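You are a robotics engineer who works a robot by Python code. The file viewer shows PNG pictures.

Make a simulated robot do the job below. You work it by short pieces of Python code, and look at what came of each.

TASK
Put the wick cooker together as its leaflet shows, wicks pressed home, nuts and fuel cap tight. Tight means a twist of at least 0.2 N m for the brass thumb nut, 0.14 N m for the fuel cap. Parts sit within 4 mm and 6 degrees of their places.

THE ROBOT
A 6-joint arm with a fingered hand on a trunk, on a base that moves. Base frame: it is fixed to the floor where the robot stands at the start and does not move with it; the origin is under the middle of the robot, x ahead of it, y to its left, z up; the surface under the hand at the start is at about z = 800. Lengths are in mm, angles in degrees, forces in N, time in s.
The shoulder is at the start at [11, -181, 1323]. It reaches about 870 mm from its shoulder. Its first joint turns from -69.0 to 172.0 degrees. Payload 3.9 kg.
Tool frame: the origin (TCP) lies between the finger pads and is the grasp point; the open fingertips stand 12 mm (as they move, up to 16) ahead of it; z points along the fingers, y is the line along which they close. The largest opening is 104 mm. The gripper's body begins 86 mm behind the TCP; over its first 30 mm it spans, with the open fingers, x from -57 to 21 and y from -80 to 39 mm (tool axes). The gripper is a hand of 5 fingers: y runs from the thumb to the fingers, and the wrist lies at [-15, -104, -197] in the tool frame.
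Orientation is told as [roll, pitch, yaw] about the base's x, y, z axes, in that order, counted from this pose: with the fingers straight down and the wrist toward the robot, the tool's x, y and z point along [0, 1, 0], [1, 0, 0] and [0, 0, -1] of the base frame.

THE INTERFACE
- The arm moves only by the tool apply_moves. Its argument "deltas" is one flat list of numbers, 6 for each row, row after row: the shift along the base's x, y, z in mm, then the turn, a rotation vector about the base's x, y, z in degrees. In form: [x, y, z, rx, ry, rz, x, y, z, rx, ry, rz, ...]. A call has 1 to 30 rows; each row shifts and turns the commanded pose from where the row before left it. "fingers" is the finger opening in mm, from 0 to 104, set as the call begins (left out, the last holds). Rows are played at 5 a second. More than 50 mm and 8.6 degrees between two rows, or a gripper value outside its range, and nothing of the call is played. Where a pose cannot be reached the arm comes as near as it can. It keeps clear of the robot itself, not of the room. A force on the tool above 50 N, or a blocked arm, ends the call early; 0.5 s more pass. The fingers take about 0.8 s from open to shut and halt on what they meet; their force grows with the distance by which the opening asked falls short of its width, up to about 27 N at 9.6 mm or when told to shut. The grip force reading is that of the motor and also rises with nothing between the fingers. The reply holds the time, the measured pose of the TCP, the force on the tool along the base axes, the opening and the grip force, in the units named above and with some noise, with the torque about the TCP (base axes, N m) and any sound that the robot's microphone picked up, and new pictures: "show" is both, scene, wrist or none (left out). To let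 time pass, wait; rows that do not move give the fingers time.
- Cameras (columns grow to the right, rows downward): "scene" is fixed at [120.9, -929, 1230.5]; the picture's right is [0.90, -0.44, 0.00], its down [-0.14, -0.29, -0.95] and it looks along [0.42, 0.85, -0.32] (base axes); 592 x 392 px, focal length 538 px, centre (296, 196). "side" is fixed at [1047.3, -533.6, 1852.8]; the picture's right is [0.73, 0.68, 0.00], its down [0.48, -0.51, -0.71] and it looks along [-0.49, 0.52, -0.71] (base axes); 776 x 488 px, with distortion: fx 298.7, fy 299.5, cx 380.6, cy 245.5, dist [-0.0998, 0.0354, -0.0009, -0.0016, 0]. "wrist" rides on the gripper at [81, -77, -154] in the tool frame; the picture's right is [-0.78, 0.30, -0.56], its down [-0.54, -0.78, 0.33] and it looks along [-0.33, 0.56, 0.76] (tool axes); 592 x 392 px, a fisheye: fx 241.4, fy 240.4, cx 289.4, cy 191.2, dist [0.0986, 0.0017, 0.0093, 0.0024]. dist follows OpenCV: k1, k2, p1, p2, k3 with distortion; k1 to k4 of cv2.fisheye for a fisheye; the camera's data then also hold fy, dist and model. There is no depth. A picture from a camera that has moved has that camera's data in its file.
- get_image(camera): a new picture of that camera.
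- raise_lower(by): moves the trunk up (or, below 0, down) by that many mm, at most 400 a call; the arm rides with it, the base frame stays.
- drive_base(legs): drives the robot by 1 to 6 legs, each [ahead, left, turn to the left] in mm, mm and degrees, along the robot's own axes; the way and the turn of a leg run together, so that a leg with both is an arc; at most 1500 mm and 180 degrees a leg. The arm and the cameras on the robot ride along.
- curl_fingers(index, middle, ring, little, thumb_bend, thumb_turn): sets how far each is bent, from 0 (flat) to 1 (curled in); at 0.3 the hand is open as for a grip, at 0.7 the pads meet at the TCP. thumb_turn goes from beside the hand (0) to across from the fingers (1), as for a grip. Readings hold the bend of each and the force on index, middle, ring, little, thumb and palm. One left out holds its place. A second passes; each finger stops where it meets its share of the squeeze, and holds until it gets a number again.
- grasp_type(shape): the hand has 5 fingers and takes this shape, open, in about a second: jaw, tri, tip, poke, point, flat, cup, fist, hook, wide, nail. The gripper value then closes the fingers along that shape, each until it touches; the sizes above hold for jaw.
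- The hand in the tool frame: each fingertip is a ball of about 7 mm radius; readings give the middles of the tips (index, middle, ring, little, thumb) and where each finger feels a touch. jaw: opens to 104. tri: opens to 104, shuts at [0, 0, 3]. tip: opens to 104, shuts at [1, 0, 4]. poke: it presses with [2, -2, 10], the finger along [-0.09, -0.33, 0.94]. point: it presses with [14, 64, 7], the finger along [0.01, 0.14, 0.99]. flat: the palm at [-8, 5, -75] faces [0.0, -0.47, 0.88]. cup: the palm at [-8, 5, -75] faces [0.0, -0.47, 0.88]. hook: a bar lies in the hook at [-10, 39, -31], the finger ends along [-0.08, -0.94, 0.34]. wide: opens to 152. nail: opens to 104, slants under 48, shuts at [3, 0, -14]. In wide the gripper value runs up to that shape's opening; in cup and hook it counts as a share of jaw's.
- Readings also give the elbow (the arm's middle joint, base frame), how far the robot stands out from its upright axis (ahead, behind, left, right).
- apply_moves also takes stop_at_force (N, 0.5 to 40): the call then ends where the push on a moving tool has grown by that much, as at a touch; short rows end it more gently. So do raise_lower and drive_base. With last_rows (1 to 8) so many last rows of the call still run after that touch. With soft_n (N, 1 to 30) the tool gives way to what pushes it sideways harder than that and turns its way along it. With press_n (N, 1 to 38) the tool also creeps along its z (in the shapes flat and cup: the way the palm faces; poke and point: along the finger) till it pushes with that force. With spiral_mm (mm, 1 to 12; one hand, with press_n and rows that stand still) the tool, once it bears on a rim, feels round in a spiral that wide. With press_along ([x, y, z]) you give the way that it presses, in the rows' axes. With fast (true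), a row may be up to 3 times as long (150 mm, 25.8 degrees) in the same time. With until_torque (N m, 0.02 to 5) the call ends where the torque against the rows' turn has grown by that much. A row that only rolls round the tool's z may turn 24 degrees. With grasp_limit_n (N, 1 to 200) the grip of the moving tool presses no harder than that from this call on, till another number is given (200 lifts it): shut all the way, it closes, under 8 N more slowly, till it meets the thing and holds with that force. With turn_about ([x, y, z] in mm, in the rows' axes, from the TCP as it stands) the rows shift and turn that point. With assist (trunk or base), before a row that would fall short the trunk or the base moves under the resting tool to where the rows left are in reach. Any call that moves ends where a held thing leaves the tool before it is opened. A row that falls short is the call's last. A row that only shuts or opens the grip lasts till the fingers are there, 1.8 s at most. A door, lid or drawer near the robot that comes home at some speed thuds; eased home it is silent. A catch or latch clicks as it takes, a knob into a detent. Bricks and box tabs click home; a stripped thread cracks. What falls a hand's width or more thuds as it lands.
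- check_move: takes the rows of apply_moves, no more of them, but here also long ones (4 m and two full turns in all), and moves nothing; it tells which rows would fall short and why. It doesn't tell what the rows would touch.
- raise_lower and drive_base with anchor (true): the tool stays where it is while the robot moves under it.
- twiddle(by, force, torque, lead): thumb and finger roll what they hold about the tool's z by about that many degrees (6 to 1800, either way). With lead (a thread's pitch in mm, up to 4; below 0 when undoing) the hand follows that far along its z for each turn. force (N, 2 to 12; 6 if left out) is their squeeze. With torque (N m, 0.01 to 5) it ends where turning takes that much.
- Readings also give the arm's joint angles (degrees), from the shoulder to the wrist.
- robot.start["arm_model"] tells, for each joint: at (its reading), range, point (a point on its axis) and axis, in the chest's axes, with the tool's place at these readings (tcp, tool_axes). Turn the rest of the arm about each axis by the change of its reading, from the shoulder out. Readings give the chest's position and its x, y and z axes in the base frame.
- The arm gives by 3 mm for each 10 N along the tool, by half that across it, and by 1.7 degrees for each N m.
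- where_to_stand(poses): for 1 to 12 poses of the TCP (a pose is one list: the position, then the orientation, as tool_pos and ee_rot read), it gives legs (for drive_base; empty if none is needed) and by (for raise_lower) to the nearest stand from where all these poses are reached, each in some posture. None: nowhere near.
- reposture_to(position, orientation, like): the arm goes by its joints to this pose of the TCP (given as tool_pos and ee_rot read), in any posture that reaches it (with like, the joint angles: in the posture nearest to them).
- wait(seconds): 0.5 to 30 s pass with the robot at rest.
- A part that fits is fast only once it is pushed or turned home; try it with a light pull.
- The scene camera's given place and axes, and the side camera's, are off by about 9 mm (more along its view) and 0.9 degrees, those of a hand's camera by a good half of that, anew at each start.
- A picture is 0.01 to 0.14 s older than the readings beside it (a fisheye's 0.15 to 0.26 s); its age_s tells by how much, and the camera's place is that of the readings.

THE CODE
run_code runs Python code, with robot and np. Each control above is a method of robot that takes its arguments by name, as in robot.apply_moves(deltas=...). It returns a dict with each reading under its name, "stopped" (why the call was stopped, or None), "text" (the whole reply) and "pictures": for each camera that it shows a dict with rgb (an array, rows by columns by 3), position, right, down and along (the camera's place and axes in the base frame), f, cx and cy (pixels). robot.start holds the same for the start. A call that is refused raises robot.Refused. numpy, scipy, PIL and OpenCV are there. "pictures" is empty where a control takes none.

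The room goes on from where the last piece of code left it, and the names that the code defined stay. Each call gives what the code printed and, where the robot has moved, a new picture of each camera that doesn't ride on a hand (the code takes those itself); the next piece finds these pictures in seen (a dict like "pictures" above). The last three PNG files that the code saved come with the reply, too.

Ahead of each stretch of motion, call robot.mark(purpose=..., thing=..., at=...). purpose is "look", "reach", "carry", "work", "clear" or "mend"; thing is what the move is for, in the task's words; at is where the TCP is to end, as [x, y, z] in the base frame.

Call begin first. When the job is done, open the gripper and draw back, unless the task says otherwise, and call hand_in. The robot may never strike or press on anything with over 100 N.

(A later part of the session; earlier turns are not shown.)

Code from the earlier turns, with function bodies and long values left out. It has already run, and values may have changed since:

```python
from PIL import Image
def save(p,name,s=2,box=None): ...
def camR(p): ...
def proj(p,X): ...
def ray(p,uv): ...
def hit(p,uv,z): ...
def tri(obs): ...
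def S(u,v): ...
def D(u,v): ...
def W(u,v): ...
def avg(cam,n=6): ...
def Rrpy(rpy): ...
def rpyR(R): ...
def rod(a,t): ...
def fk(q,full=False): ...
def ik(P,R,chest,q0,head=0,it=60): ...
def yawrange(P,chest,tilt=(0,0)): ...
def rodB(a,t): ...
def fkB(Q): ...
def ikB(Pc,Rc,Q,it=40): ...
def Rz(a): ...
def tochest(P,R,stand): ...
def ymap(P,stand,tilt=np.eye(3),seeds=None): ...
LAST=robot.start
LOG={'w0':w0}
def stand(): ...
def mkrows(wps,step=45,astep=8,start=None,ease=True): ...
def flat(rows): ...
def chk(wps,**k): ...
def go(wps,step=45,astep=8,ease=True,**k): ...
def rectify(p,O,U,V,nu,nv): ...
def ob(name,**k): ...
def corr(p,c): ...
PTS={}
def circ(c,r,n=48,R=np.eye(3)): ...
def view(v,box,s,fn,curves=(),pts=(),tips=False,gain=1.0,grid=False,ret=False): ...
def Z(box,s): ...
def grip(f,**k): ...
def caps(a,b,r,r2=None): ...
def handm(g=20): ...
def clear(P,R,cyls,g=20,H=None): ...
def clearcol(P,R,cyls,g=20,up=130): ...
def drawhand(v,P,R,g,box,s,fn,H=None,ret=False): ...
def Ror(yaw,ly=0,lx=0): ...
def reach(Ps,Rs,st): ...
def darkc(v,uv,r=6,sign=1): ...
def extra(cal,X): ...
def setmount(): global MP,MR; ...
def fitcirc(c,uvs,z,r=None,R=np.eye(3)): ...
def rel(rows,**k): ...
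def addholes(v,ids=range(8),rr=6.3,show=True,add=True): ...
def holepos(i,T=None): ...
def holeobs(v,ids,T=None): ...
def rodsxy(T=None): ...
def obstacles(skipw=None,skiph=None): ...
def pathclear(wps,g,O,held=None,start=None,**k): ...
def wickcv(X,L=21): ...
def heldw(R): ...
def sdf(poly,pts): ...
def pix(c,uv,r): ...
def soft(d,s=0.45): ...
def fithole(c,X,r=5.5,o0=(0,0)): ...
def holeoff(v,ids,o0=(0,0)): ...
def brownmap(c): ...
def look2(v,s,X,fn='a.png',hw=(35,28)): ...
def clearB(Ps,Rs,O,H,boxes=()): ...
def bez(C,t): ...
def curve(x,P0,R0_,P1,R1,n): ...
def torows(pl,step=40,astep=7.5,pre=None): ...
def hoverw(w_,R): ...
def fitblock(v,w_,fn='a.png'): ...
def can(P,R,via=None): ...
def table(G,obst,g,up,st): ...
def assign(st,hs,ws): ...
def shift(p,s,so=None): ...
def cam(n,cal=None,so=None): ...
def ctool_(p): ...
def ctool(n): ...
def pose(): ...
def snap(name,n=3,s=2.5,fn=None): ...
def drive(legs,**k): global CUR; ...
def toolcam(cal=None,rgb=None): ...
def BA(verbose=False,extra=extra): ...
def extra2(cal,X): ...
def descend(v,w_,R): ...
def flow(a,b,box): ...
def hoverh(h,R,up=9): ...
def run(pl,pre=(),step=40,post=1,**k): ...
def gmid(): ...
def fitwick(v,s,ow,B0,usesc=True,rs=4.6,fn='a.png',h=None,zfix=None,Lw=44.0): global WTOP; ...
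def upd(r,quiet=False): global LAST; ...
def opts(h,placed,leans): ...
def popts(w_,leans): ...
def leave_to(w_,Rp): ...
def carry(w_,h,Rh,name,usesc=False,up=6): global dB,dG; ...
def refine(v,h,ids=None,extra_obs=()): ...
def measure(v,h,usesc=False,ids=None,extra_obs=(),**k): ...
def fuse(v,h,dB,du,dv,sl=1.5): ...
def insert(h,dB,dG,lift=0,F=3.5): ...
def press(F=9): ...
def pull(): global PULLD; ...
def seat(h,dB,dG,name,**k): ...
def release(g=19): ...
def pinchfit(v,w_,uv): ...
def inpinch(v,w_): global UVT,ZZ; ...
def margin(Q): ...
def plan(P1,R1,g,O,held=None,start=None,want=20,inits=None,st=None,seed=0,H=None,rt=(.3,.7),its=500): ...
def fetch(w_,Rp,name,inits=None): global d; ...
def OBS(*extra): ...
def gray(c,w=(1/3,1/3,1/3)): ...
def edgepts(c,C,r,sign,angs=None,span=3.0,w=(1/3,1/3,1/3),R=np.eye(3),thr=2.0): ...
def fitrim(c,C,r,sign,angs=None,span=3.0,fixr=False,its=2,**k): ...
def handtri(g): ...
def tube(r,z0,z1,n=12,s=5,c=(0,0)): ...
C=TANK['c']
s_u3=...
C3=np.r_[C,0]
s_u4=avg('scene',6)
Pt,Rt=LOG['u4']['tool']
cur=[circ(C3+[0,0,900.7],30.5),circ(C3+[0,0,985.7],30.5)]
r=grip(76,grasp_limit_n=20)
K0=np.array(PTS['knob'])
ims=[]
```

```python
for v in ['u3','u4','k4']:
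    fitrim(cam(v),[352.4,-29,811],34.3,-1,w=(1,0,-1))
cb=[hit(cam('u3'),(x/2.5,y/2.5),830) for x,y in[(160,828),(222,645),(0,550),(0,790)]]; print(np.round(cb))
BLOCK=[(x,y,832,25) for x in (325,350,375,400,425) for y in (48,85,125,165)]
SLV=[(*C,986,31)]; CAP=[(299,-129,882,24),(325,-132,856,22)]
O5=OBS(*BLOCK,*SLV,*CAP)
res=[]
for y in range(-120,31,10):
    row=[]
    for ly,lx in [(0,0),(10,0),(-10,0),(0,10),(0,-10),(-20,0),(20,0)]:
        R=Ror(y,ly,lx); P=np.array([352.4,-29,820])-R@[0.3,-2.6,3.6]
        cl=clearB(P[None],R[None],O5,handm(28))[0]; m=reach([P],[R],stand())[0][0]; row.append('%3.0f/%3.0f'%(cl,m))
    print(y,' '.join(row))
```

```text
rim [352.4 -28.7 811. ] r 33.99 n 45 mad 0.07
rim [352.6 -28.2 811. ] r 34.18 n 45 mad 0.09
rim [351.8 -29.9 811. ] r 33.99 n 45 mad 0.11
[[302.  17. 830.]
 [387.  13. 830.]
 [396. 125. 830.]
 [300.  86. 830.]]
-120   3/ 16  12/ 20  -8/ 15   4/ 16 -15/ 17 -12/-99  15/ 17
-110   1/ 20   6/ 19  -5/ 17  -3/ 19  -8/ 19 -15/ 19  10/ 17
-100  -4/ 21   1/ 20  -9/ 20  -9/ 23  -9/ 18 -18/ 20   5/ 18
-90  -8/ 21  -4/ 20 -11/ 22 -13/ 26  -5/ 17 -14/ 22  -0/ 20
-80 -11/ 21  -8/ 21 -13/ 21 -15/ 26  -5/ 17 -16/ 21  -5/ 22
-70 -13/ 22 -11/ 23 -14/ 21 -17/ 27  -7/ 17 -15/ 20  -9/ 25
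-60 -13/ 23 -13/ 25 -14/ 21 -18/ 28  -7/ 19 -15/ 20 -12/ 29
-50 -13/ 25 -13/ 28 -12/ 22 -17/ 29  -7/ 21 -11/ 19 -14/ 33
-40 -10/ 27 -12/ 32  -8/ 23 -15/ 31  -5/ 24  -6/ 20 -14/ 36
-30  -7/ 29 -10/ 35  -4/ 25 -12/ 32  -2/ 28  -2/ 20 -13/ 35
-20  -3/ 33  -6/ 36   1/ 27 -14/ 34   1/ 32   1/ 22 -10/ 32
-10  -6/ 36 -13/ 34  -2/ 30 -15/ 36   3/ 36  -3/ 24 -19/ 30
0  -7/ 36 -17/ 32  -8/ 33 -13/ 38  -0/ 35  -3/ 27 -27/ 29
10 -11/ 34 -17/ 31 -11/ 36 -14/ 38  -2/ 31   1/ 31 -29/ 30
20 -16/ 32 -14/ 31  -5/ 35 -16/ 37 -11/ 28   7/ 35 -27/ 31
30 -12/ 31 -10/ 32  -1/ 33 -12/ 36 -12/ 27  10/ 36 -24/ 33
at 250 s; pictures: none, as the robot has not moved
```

```python
KN=np.array([352.4,-28.8,820.]); GPt=np.array([0.3,-2.6,3.6])
res=[]
H28=handm(28)[::2]
for y in range(-135,61,15):
    for ly in (-40,-30,-20,-10,0,10,20,30,40):
        for lx in (-10,0,10):
            R=Ror(y,ly,lx); P=KN-R@GPt
            cl=clearB(P[None],R[None],O5+[(352,-29,811,34),(352,-29,801,500)][1:],H28[H28[:,2]<-8])[0]
            if cl>6: res.append((round(cl),y,ly,lx,round(reach([P],[R],stand())[0][0])))
res.sort(reverse=True)
for r_ in res[:40]: print(r_)
```

```text
(21, -135, 20, 10, 20)
(19, 15, -30, -10, 31)
(18, 0, -40, -10, 20)
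(17, 15, -30, 0, 27)
(17, 0, -40, 0, 17)
(17, -135, 30, 10, 16)
(17, -135, 20, 0, 18)
(17, -135, 10, 10, 16)
(16, 30, -30, -10, 36)
(16, 0, -30, -10, 24)
(16, -135, 0, 10, 12)
(15, -120, 30, 10, 17)
(15, -120, 20, 0, 17)
(14, 60, -20, -10, 26)
(14, 45, -30, -10, 28)
(14, 15, -30, 10, 23)
(13, 45, -20, 0, 31)
(13, 45, -20, -10, 26)
(13, 15, -40, -10, 26)
(13, -15, -30, -10, 19)
(13, -120, 20, 10, 20)
(12, 60, -30, -10, 24)
(12, 30, -20, -10, 31)
(12, 30, -30, 0, 34)
(12, 15, -40, 0, 22)
(12, -120, 40, 10, 15)
(12, -120, 30, 0, 14)
(12, -120, 10, 0, 20)
(12, -135, 40, 10, 13)
(11, 60, -20, 0, 29)
(11, 30, -40, -10, 34)
(11, 0, -40, 10, 16)
(11, -15, -40, -10, 15)
(10, 45, -30, 0, 34)
(10, 30, -20, 0, 36)
(10, -15, -20, -10, 23)
(10, -15, -40, 0, 15)
(10, -105, 40, 0, 15)
(10, -105, 30, 0, 16)
(10, -120, 10, 10, 21)
at 250 s; pictures: none, as the robot has not moved
```

```python
RK=Ror(15,-30,0); PK=KN-RK@GPt
P0,R0_=pose(); Pup=P0+[-6,3,68]
pl=plan(PK+[-3,5,24],RK,30,O5+[(352,-29,826,8),(352,-29,812,34)],start=(Pup,R0_),want=22,inits=[([340,-120,1040],[310,-30,930]),([330,-90,1060],[320,-10,950])],its=900,rt=(.5,.9))
print(pl['Ps'][::20].round())
if pl['ok']:
    r=rel([[0,0,14],[0,0,26],[-3,1.5,20],[-3,1.5,8]])
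    r=upd(robot.grasp_type(shape='tip'))
    robot.mark(purpose='reach',thing='flame spreader',at=list(PK))
    print(pose()[0]-Pup)
    r=run(pl,post=2,fingers=30)
    p=snap('v1',fn='a.png')
```

```text
plan: length 290 shortfall 0.0 reach margin -99 zmax 1041 [43 43 35 24 26 23 25 34 29 23 22 21]
[[ 421. -139. 1040.]
 [ 396. -133. 1039.]
 [ 375. -130. 1028.]
 [ 355. -124. 1009.]
 [ 336. -111.  985.]
 [ 322.  -93.  958.]
 [ 315.  -72.  930.]
 [ 318.  -50.  903.]
 [ 331.  -33.  879.]
 [ 346.  -23.  859.]]
at 250 s; pictures: none, as the robot has not moved
```

```python
m,Q=reach(pl['Ps'][::10],pl['Rs'][::10],stand()); print(m.round()); print(Q[::2].round())
rows=[[0,0,14,0,0,0],[0,0,26,0,0,0],[-6,3,28,0,0,0]]+list(torows(pl)); print(robot.check_move(deltas=flat(rows))['text'])
```

```text
[ 21.  17.  14.  10.   6.   2.  -4. -99. -99. -99.  -2.   7.  15.  22.  28.  33.  37.  33.  31.  29.]
[[ 22.  51.   0.  86.  43. -74.  11.]
 [ 13.  58.   0.  94.  48. -69.  17.]
 [  1.  66.   0. 100.  49. -61.  21.]
 [-15.  76.   0. 105.  46. -47.  29.]
 [-25.  79.   0. 108.  36. -40.  35.]
 [-29.  74.   0. 110.  24. -41.  35.]
 [-22.  57.   0. 112.  19. -48.  16.]
 [-17.  44.   0. 110.  13. -51.   3.]
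 [-12.  34.   0. 106.   9. -52.  -7.]
 [ -8.  28.   0. 101.   6. -51. -12.]]
would fall short: row 6, 7 (row 6: the arm can't take that pose from this posture; short by 10.0 mm and 2.0 degrees; another posture of the arm reaches the last pose; with assist the robot looks for a place from which the rows are in reach)
fingertips at the last pose, as now bent (base frame): [[394.0, -4.0, 838.0], [398.0, -19.0, 847.0], [343.0, -16.0, 909.0], [344.0, -23.0, 919.0], [308.0, -35.0, 843.0]]
at 250 s; pictures: scene, side
```

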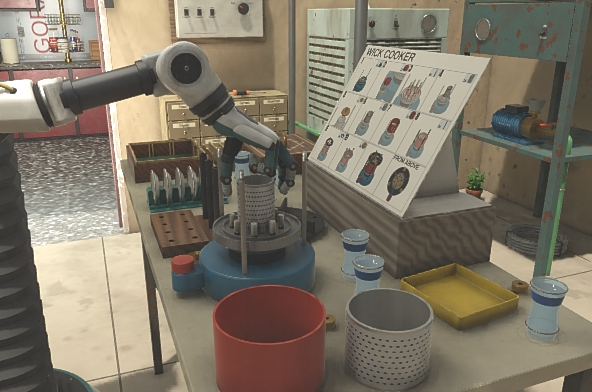

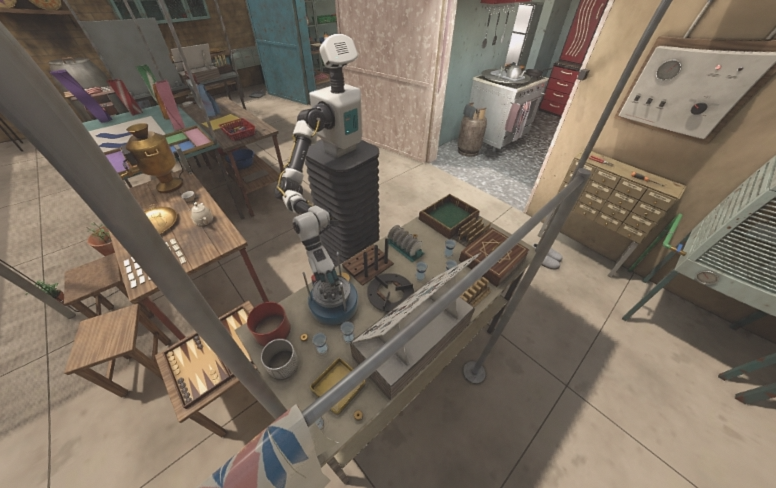

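```python
def chkrows(rows): return robot.check_move(deltas=flat(rows))['text'].split('\n')[0]
Pup=P0+[2,6,68]
for R_,nm in((RK,'15/-30'),(Ror(0,-30,-5),'0/-30/-5')):
  for ini in [([420,-40,1060],[365,5,960]),([400,-60,1080],[355,-15,1000])]:
    pl=plan(KN-R_@GPt+[-3,5,24],R_,30,O5+[(352,-29,826,8),(352,-29,812,34)],start=(Pup,R0_),want=18,inits=[ini],its=700,rt=(.3,.7))
    m,Q=reach(pl['Ps'][::20],pl['Rs'][::20],stand()); print(nm,m.round(),Q[:,0].round()); print(pl['Ps'][::25].round().tolist())
    print(chkrows([[0,0,14,0,0,0],[0,0,26,0,0,0],[2,6,28,0,0,0]]+list(torows(pl))+[[3,-5,-24,0,0,0]]))
```

```text
plan: length 312 shortfall 0.0 reach margin 23 zmax 1043 [43 46 40 28 19 20 28 27 18 18 20 23]
15/-30 [23. 24. 29. 34. 36. 37. 36. 33. 32. 31.] [25. 25. 26. 26. 23. 19. 13.  6. -1. -6.]
[[429.0, -136.0, 1040.0], [434.0, -121.0, 1043.0], [447.0, -89.0, 1039.0], [450.0, -54.0, 1025.0], [439.0, -27.0, 1001.0], [415.0, -12.0, 970.0], [386.0, -11.0, 933.0], [361.0, -17.0, 891.0]]
every row is in reach
plan: length 306 shortfall 0.0 reach margin 22 zmax 1051 [43 45 37 29 22 18 18 24 31 18 21 22]
15/-30 [23. 23. 22. 22. 23. 25. 29. 29. 32. 32.] [25. 22. 20. 17. 13. 10.  6.  2. -2. -5.]
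[[429.0, -136.0, 1040.0], [424.0, -115.0, 1046.0], [416.0, -97.0, 1050.0], [406.0, -75.0, 1050.0], [394.0, -50.0, 1041.0], [382.0, -28.0, 1018.0], [371.0, -17.0, 976.0], [362.0, -18.0, 916.0]]
every row is in reach
plan: length 310 shortfall 0.0 reach margin 23 zmax 1045 [43 47 38 24 19 22 33 21 18 19 20 19]
0/-30/-5 [23. 24. 29. 34. 35. 36. 31. 28. 25. 25.] [25. 25. 26. 25. 22. 17. 11.  5. -1. -5.]
[[429.0, -136.0, 1040.0], [434.0, -119.0, 1044.0], [444.0, -85.0, 1041.0], [444.0, -51.0, 1026.0], [431.0, -24.0, 1000.0], [408.0, -10.0, 964.0], [381.0, -10.0, 924.0], [360.0, -17.0, 883.0]]
every row is in reach
plan: length 317 shortfall 0.0 reach margin 19 zmax 1060 [43 52 42 29 19 19 26 25 18 21 21 19]
0/-30/-5 [23. 20. 20. 23. 28. 32. 31. 31. 28. 26.] [25. 21. 18. 15. 12.  9.  5.  1. -3. -5.]
[[429.0, -136.0, 1040.0], [415.0, -117.0, 1058.0], [408.0, -87.0, 1058.0], [399.0, -55.0, 1045.0], [388.0, -29.0, 1020.0], [375.0, -13.0, 985.0], [363.0, -10.0, 942.0], [355.0, -16.0, 893.0]]
every row is in reach
at 250 s; pictures: scene, side
```

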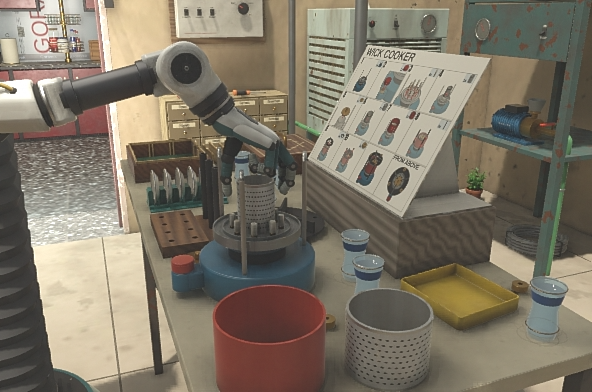

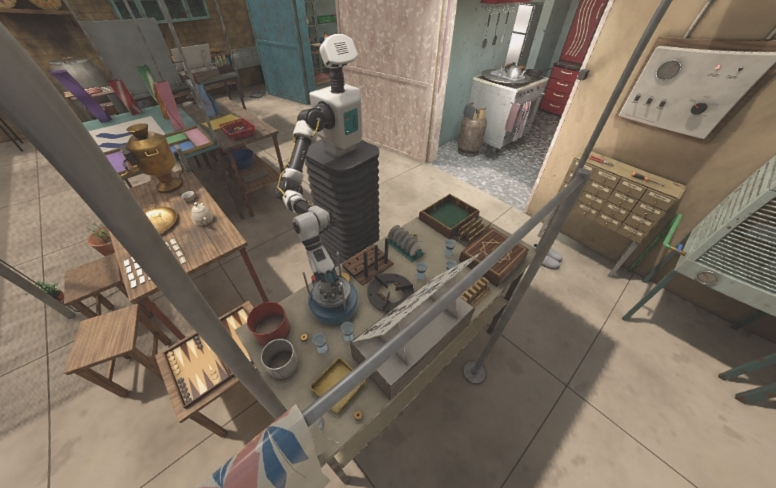

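```python
pl=plan(PK+[-3,5,24],RK,30,O5+[(352,-29,826,8),(352,-29,812,34)],start=(Pup,R0_),want=20,inits=[([400,-60,1085],[360,-12,1000])],its=900,rt=(.3,.7))
if pl['ok'] and chkrows([[0,0,14,0,0,0],[0,0,26,0,0,0],[2,6,28,0,0,0]]+list(torows(pl))).startswith('every'):
    r=rel([[0,0,14],[0,0,26],[1,3,20],[1,3,8]])
    r=upd(robot.grasp_type(shape='tip'))
    robot.mark(purpose='reach',thing='flame spreader',at=list(PK))
    print(pose()[0]-Pup)
    r=run(pl,post=2,fingers=30,step=34)
    p=snap('v1',fn='a.png')
    Pt,Rt=LOG['v1']['tool']; print(Pt,PK)
    uv=proj(cam('v1'),KN)[0]; view('v1',(uv[0]-60,uv[1]-60,uv[0]+60,uv[1]+60),9,'b.png',curves=[circ([*KN[:2],825],7),circ([*KN[:2],811],34)],tips=True,gain=1.3)
```

```text
plan: length 314 shortfall 0.0 reach margin 21 zmax 1053 [43 48 39 27 21 21 22 32 22 23 26 24]
t 251.2 P [428.7, -133.9, 1039.3] rpy [0.1, -0.2, -14.8] F [-0.8, 0.1, 0.8] M [0.01, -0.03, 0.0] gap 78.9 gf 0.0 heard None stop 
t 252.1 P [429.1, -133.8, 1039.1] rpy [0.2, -0.1, -14.8] F [0.2, 0.3, 0.0] M [0.04, -0.06, -0.01] gap 95.7 gf 0.1 heard None stop 
[ 0.5  1.9 -0.6]
t 255.9 P [353.0, -21.2, 844.2] rpy [-30.0, 0.0, 15.1] F [-0.2, 0.1, 0.8] M [0.03, 0.02, 0.02] gap 27.0 gf 0.0 heard None stop 
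[353.4 -21.5 844.8] [354.5 -26.6 823.3]
at 256 s; pictures: scene, side, a.png, b.png
```

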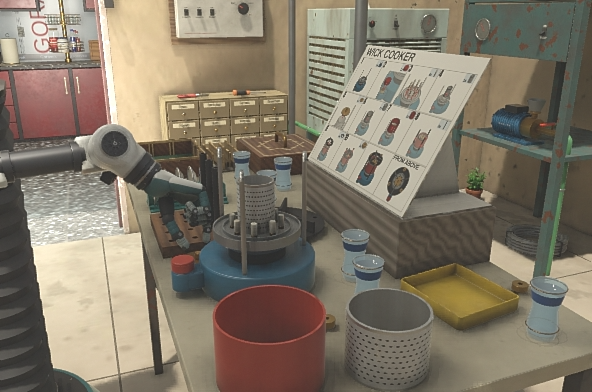

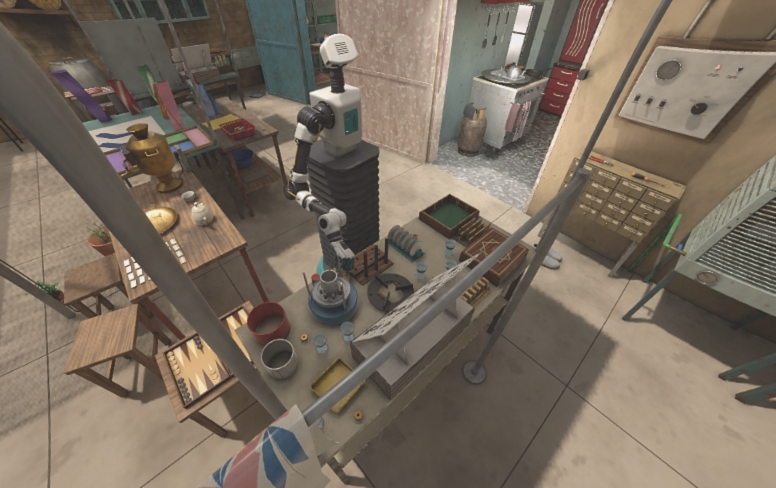

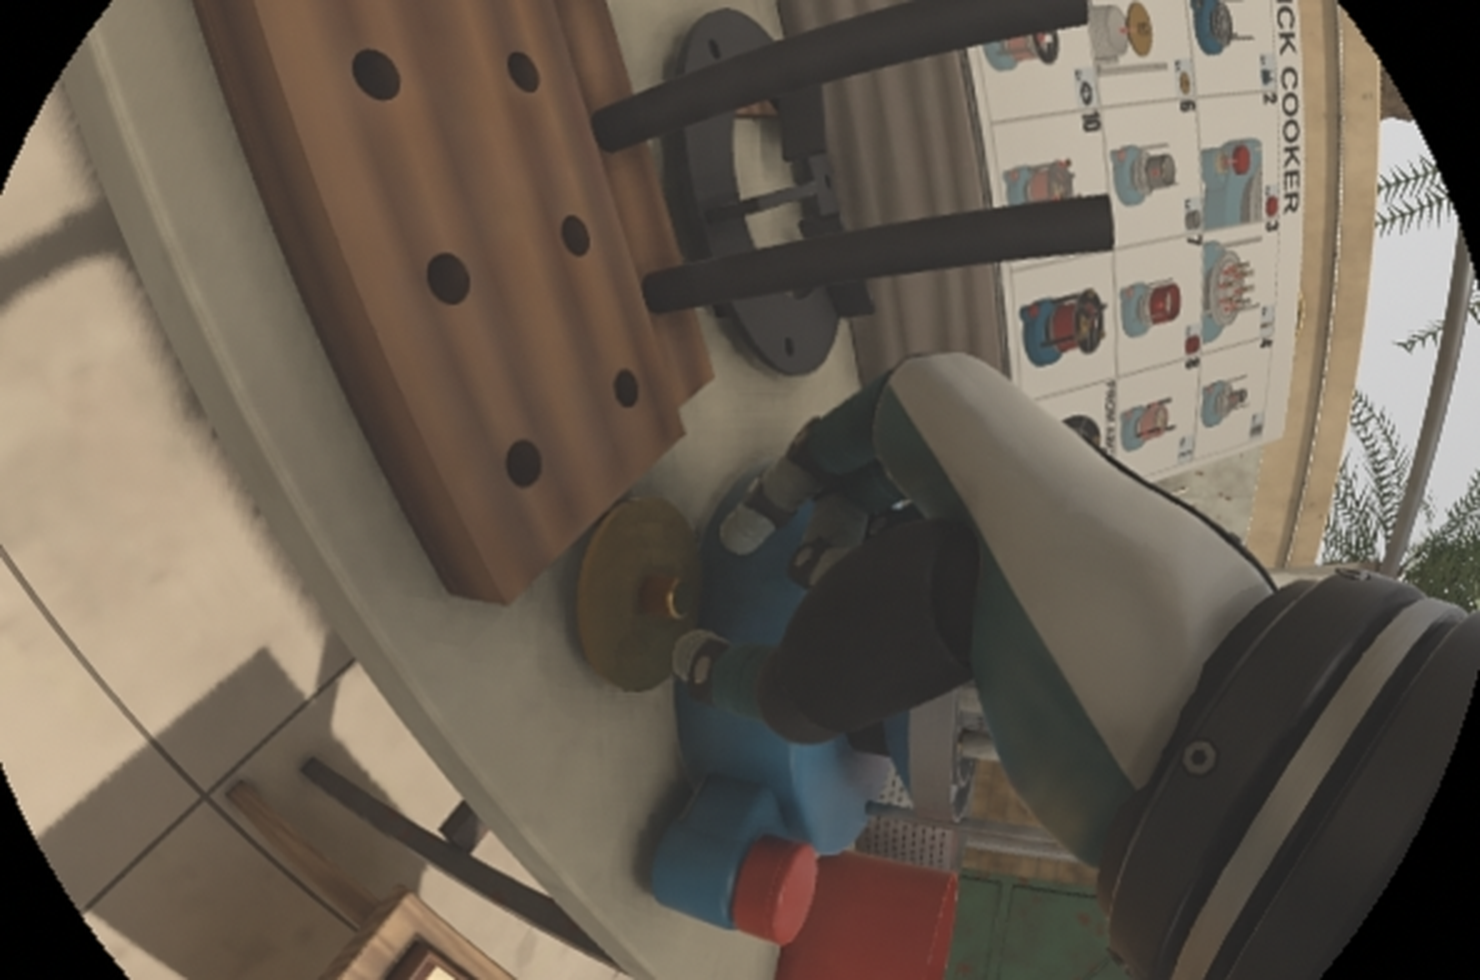

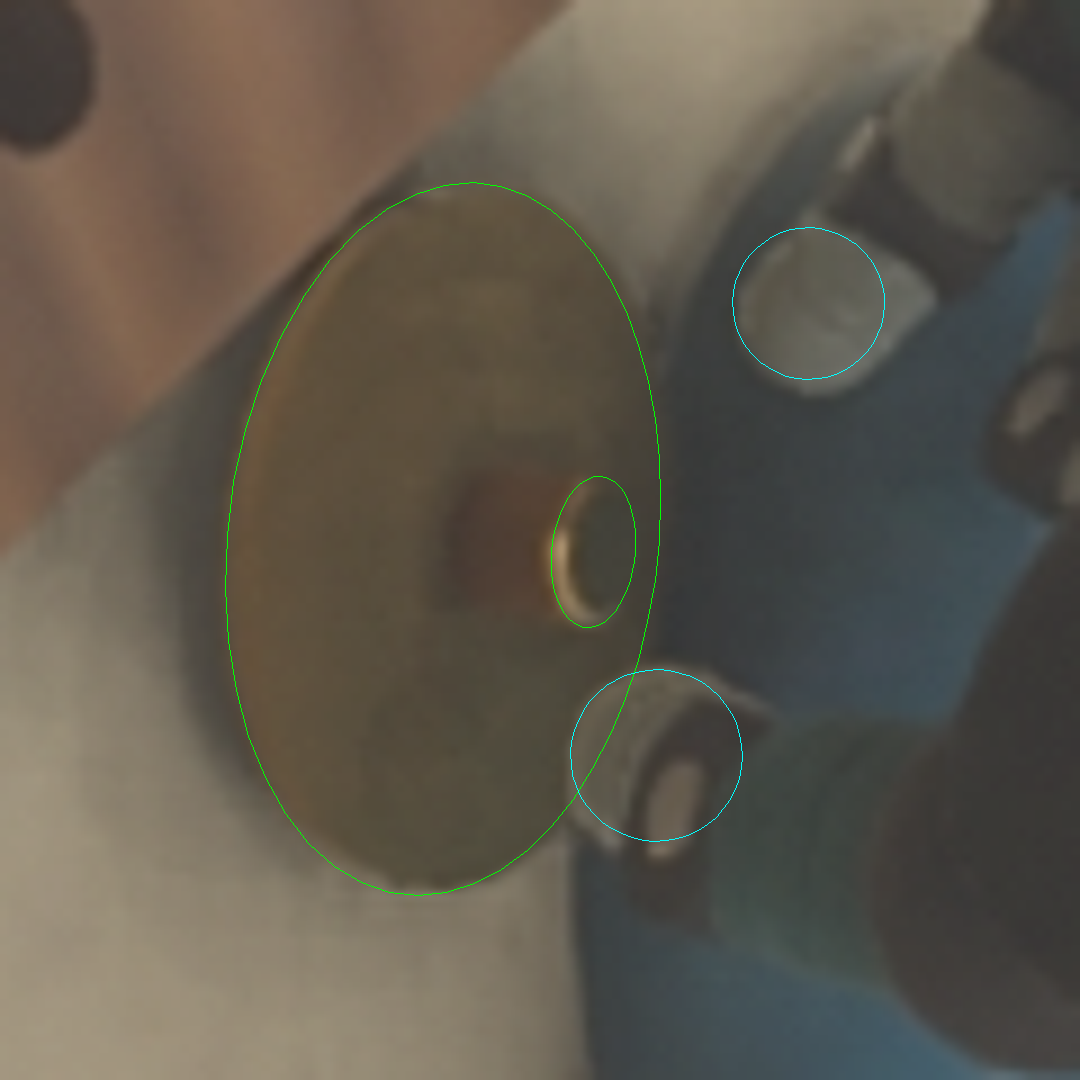

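```python
print(LAST['fingertips'])
Pm=0.5*(pose()[0]+LOG['v1']['tool'][0]); d=PK+[0,0,1.2]-Pm; print(d)
r=rel([[d[0]*.6,d[1]*.6,-7],[d[0]*.4,d[1]*.4,-7],[0,0,d[2]+16],[0,0,-2]],stop_at_force=3)
r=grip(0,grasp_limit_n=12); print(r['fingertips'],r['finger forces'],r['touch'])
p=snap('v2'); print(p['tool'][0])
uv=proj(cam('v2'),KN)[0]; view('v2',(uv[0]-60,uv[1]-60,uv[0]+60,uv[1]+60),9,'b.png',curves=[circ([*KN[:2],825],7),circ([*KN[:2],811],34)],tips=True,gain=1.5)
```

```text
[[0.3, 22.3, 4.2], [-9.4, -4.2, -46.9], [-24.8, -7.4, -54.1], [-37.1, -8.0, -61.8], [0.1, -23.5, 2.9]]
[  1.3  -5.3 -20. ]
t 257.2 P [352.3, -26.7, 825.5] rpy [-30.0, 0.0, 15.1] F [0.1, 0.7, -0.6] M [0.01, 0.01, 0.01] gap 27.0 gf 0.0 heard None stop 
t 258.7 P [352.1, -26.9, 825.6] rpy [-30.0, -0.1, 15.1] F [-0.6, 0.0, 0.6] M [-0.02, 0.0, -0.01] gap 7.7 gf 12.4 heard None stop 
[[2.3, 8.7, 4.0], [-8.6, -2.8, -52.3], [-24.6, -7.4, -60.3], [-36.1, -7.6, -65.3], [-0.4, -13.4, 3.2]] [10.3, 0.0, 0.1, 0.0, 10.6, 0.0] [[-0.1, 5.4, 4.9], None, None, None, [-0.5, -9.3, 3.7]]
[353.2 -26.7 826.2]
at 259 s; pictures: scene, side, b.png
```

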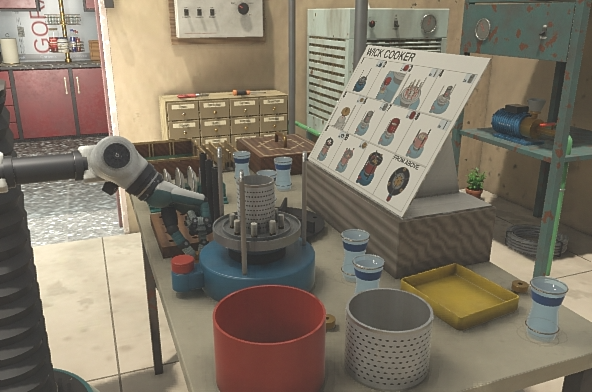

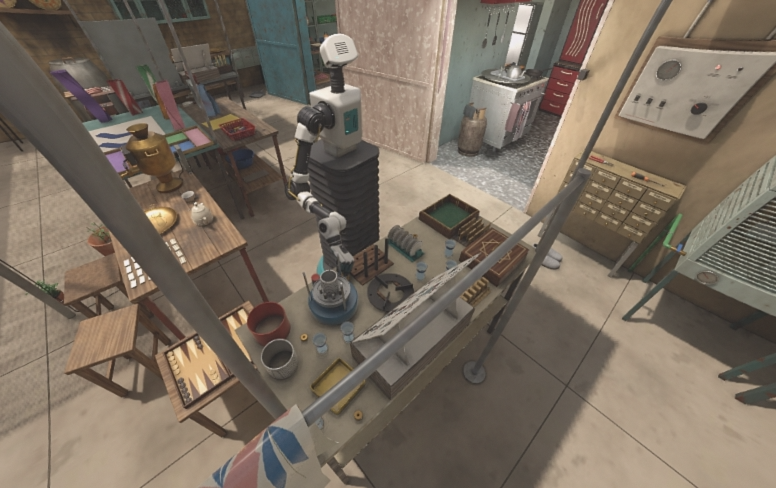

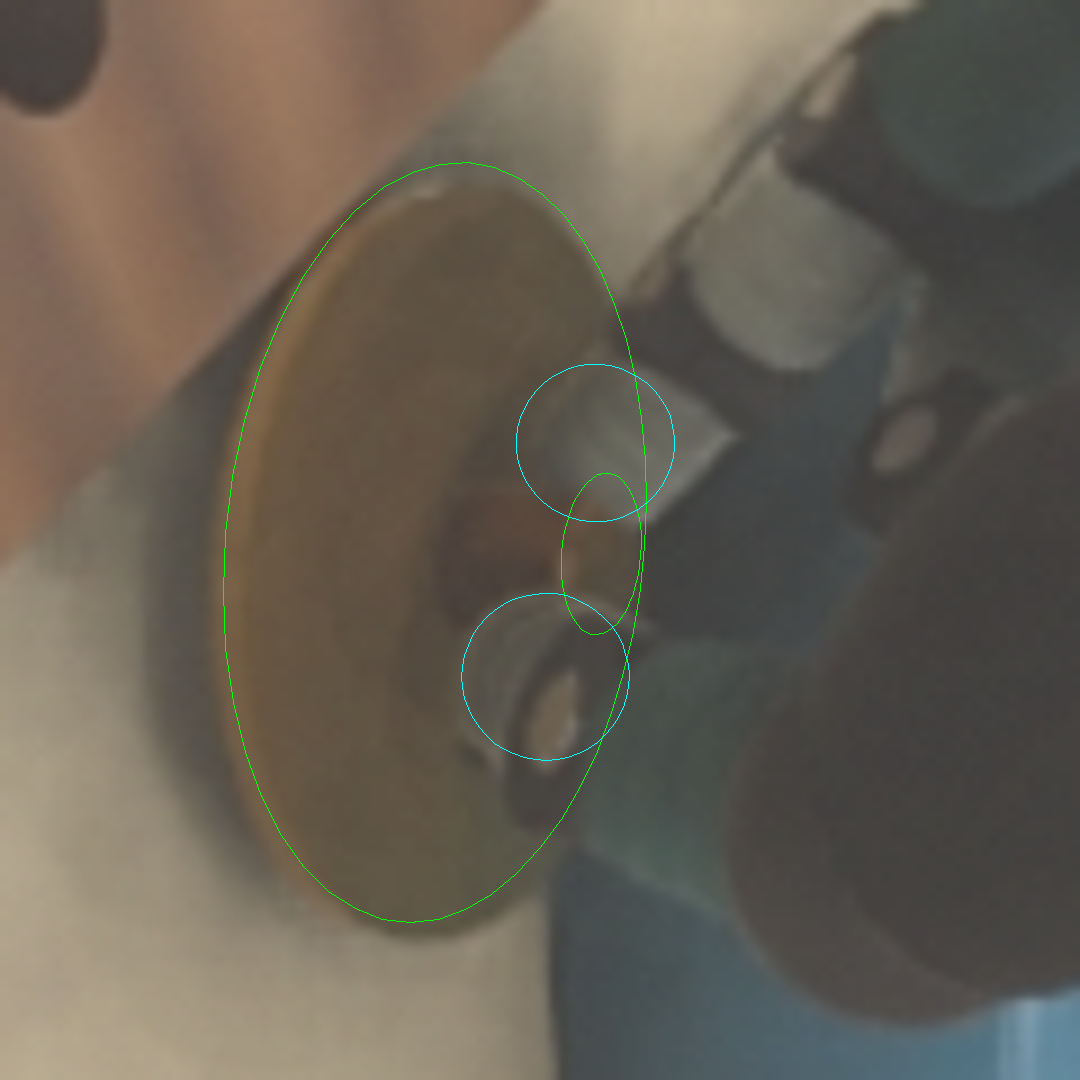

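```python
P0,R0_=pose(); Pc=0.5*(P0+LOG['v2']['tool'][0]); KG=np.array([-0.3,-2.0,4.3]); Kw=Pc+R0_@KG; print('knob at',Kw)
def disc_held(Kw,Pc,R):
    a=np.linspace(0,2*np.pi,16,endpoint=False)
    W_=[[Kw[0]+31*np.cos(t),Kw[1]+31*np.sin(t),811,3.5] for t in a]+[[Kw[0]+22*np.cos(t),Kw[1]+22*np.sin(t),805,4.5] for t in a[::2]]
    W_=np.array(W_); return np.c_[(W_[:,:3]-Pc)@R,W_[:,3]]
HD=disc_held(Kw,Pc,R0_)
RK2=Rz(-15)@R0_; T=np.r_[C,1018]-np.r_[(RK2@KG)[:2],0]
O5b=[o if not(o[3]==103) else (o[0],o[1],o[2],100) for o in O5]
pl=plan(T,RK2,14,O5b,held=HD,start=(P0+[-7,3,22],R0_),want=16,inits=[([340,-10,1000],[390,-40,1090]),([350,-10,960],[450,-10,1060])],its=1100,rt=(.2,.8))
print(pl['Ps'][::20].round().tolist())
if pl['ok']:
    robot.mark(purpose='carry',thing='flame spreader',at=[float(T[0]),float(T[1]),1002])
    r=run(pl,pre=[[-0.5,0.5,4],[-3,1.2,7],[-3.5,1.3,11]],post=2,step=32)
    if r: 
        print(r['touch'],r['finger forces'],r.get('mean force'))
        p=snap('v3',fn='a.png'); s_v3=avg('scene',6)
```

```text
knob at [351.4 -29.6 822.3]
plan: length 296 shortfall 0.0 reach margin 10 zmax 1032 [ 7 14 19 28 26 26 27 21 16 17 18 19]
[[345.0, -24.0, 848.0], [331.0, -25.0, 866.0], [325.0, -32.0, 885.0], [322.0, -44.0, 905.0], [321.0, -60.0, 925.0], [322.0, -78.0, 948.0], [328.0, -96.0, 974.0], [341.0, -112.0, 1000.0], [364.0, -125.0, 1022.0], [395.0, -133.0, 1032.0]]
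t 262.8 P [431.8, -139.1, 1018.8] rpy [-30.3, 0.1, -0.2] F [-0.6, -0.4, -1.1] M [-0.04, 0.02, -0.02] gap 7.8 gf 12.3 heard None stop 
[[0.6, 5.6, 4.8], None, None, None, [-0.3, -8.1, 4.2]] [10.6, 0.1, 0.0, 0.0, 10.5, 0.0] [-0.09, 0.15, -0.5]
at 263 s; pictures: scene, side, a.png
```

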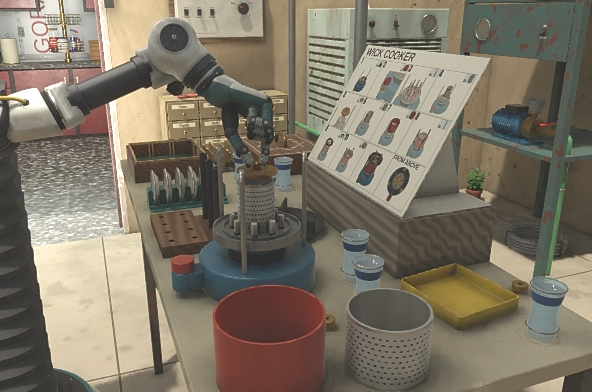

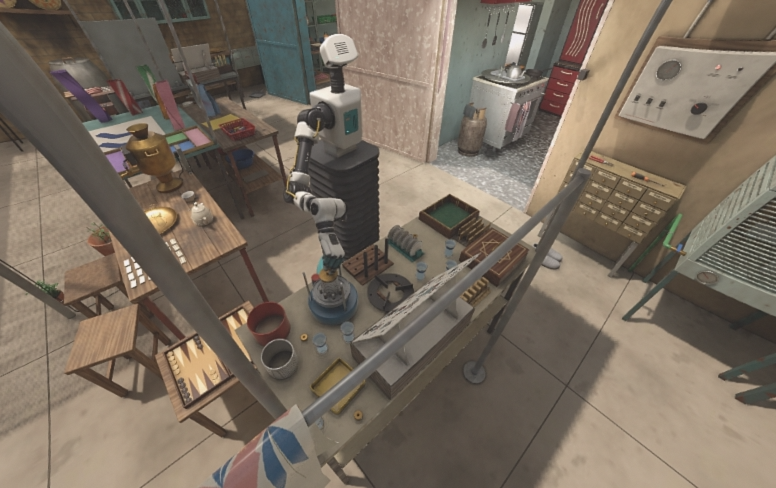

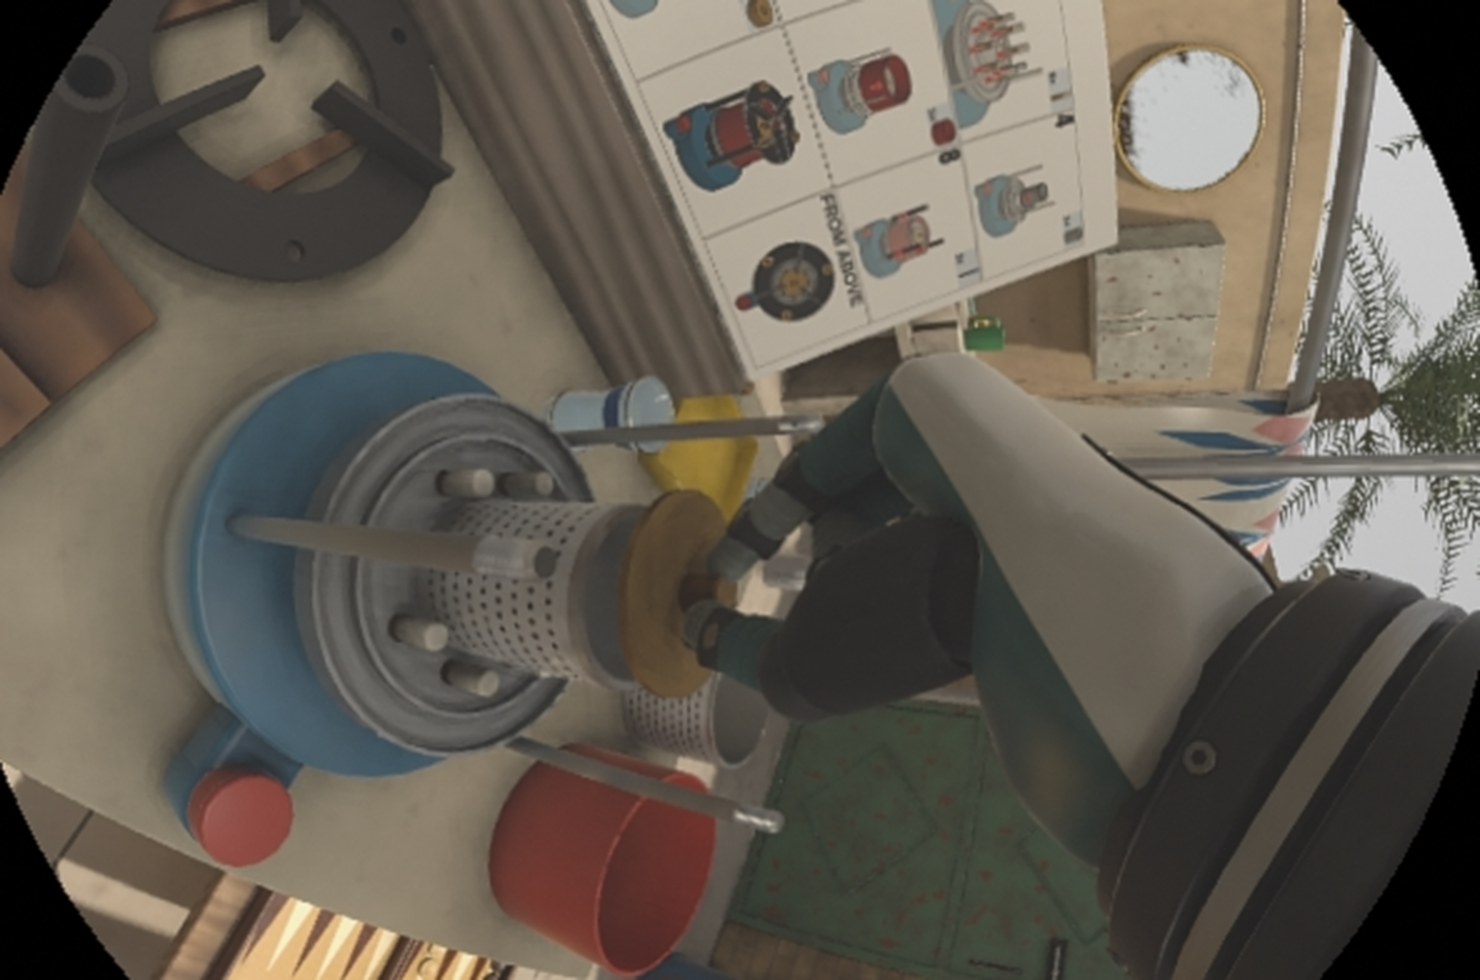

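```python
Pt,Rt=LOG['v3']['tool']; Kw=Pt+Rt@KG; print(Pt,Kw)
cur=[circ(Kw-[0,0,11.3],34),circ(C3+[0,0,985.7],30.5),circ(C3+[0,0,985.7],27.5)]
view('v3',(210,185,315,290),10,'a.png',curves=cur,gain=1.5)
view(s_v3,(228,145,292,200),18,'b.png',curves=cur,gain=1.3)
view(s_v3,(228,145,292,200),18,'c.png',gain=1.5)
```

```text
[ 431.3 -139.  1018.6] [ 429.2 -141.4 1015.1]
at 263 s; pictures: a.png, b.png, c.png
```

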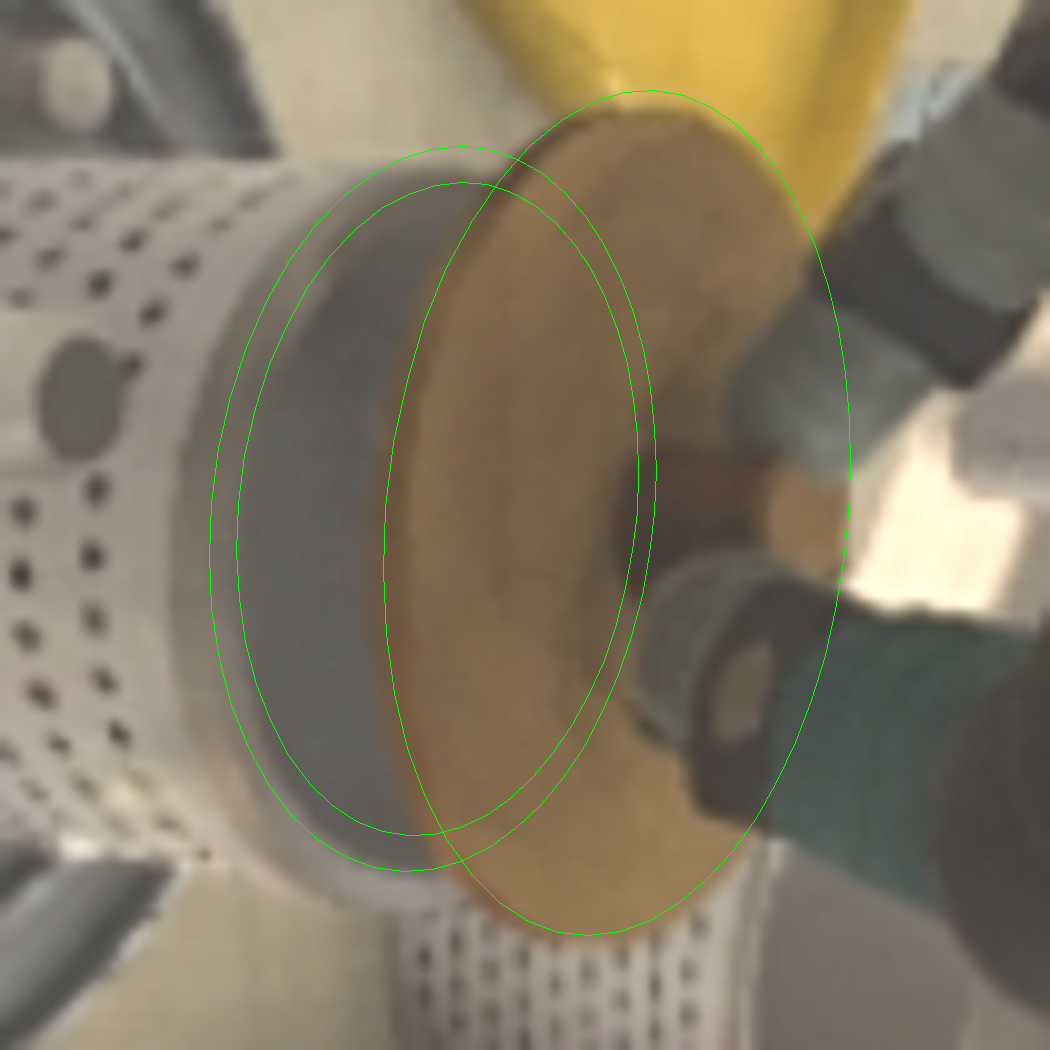

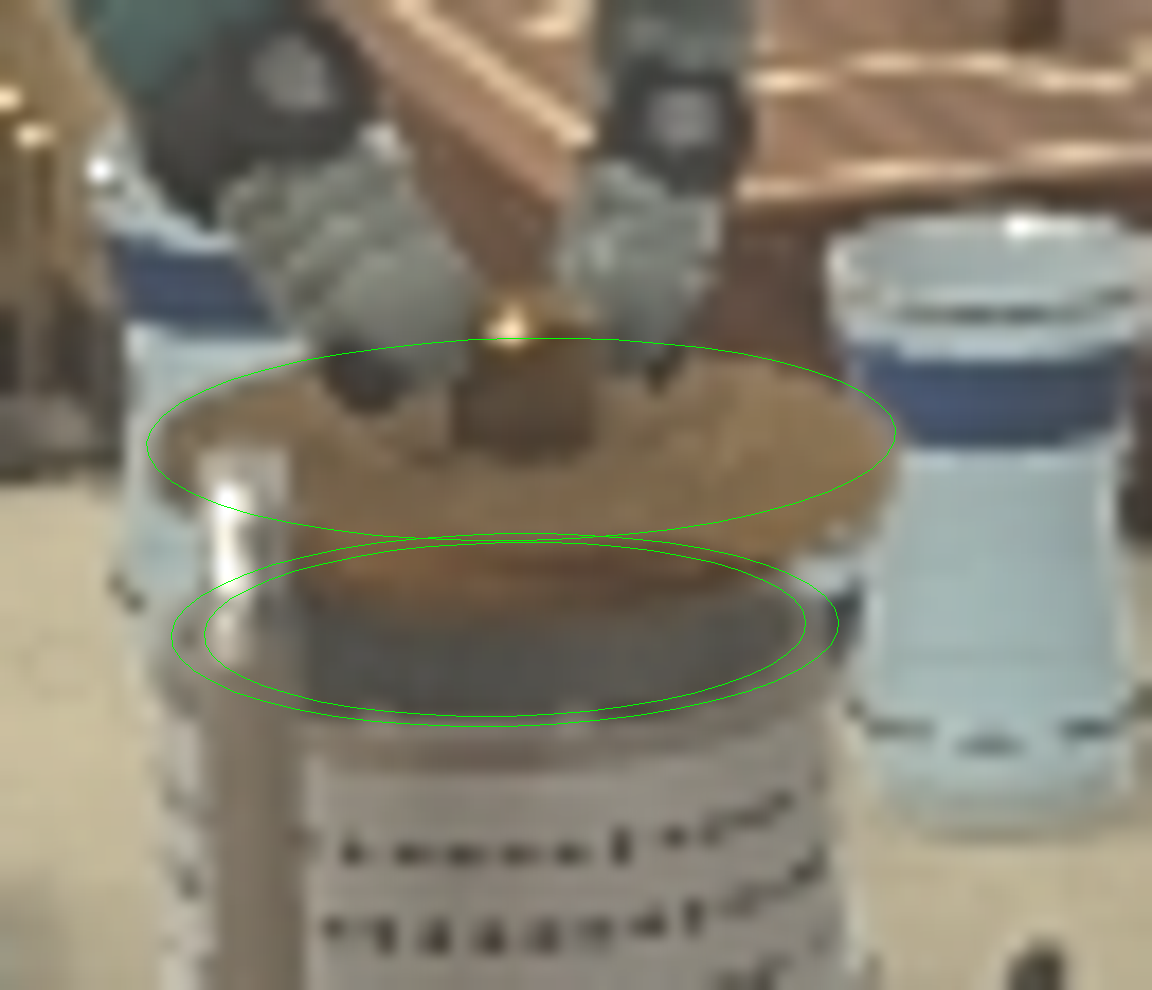

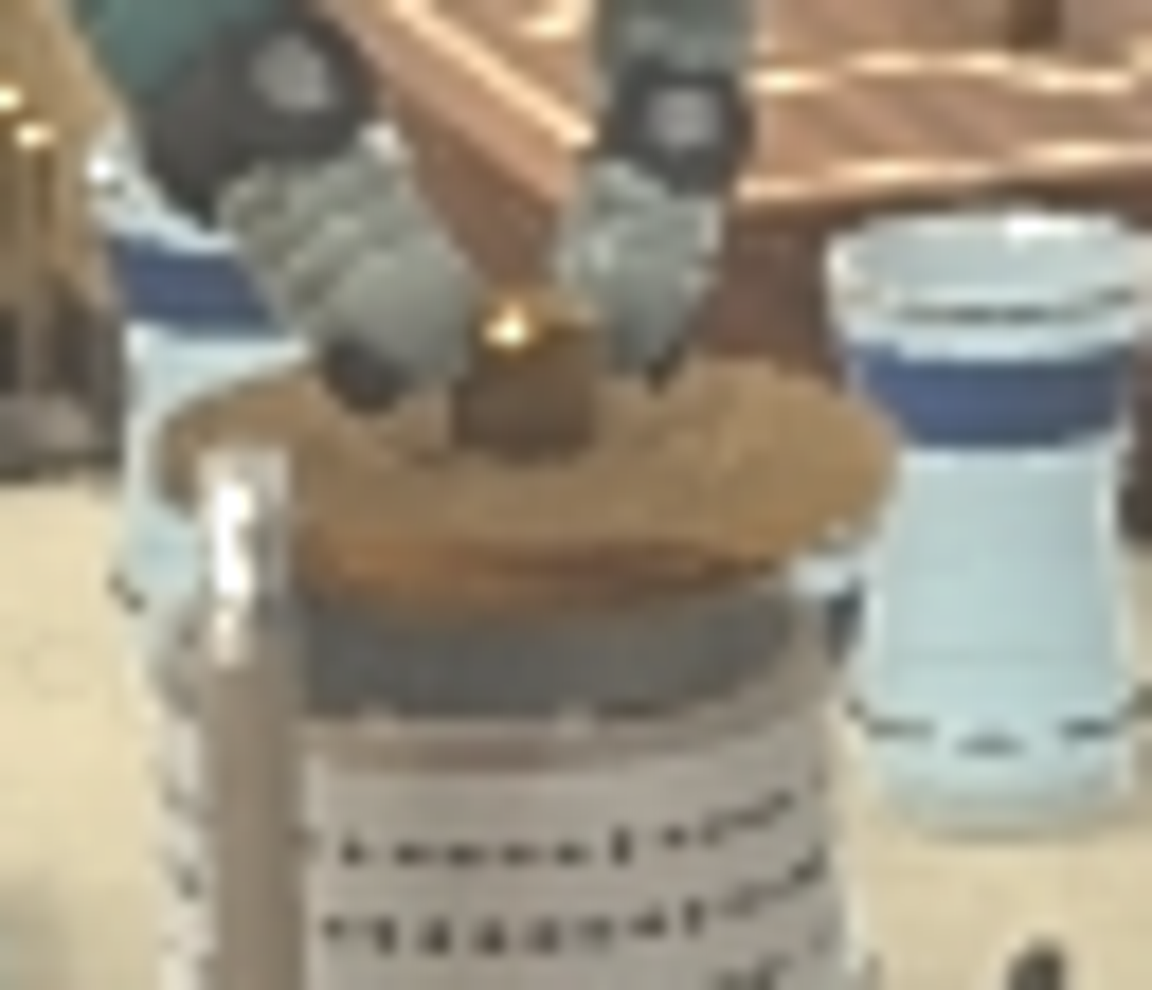

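```python
r=rel([[-2.0,0.9,-2],[-0.8,0.4,-3],[0,0,-4],[0,0,-3],[0,0,-2],[0,0,-2],[0,0,-2],[0,0,-1.5],[0,0,-1.5]],stop_at_force=2)
print(r['touch'],r['finger forces'])
p=snap('v4'); s_v4=avg('scene',6)
Pt,Rt=LOG['v4']['tool']; Kw=Pt+Rt@KG; print(Pt,Kw)
cur=[circ(C3+[0,0,985.7],34),circ(C3+[0,0,985.7],30.5)]
view('v4',(210,185,315,290),10,'a.png',curves=cur,gain=1.5)
view(s_v4,(228,145,292,200),18,'b.png',gain=1.5)
```

```text
t 265.0 P [429.1, -136.9, 1003.5] rpy [-30.3, 0.1, -0.2] F [-0.3, 0.4, 0.7] M [0.0, -0.02, -0.03] gap 7.8 gf 11.9 heard None stop stopped in row 8: the force on the tool changed by as much as was aske
[[-0.1, 4.8, 4.8], None, None, None, [-0.6, -8.3, 4.2]] [10.7, 0.1, 0.0, 0.1, 10.7, 0.0]
[ 428.7 -138.2 1003.4] [ 426.7 -140.6  999.8]
at 265 s; pictures: scene, side, a.png, b.png
```

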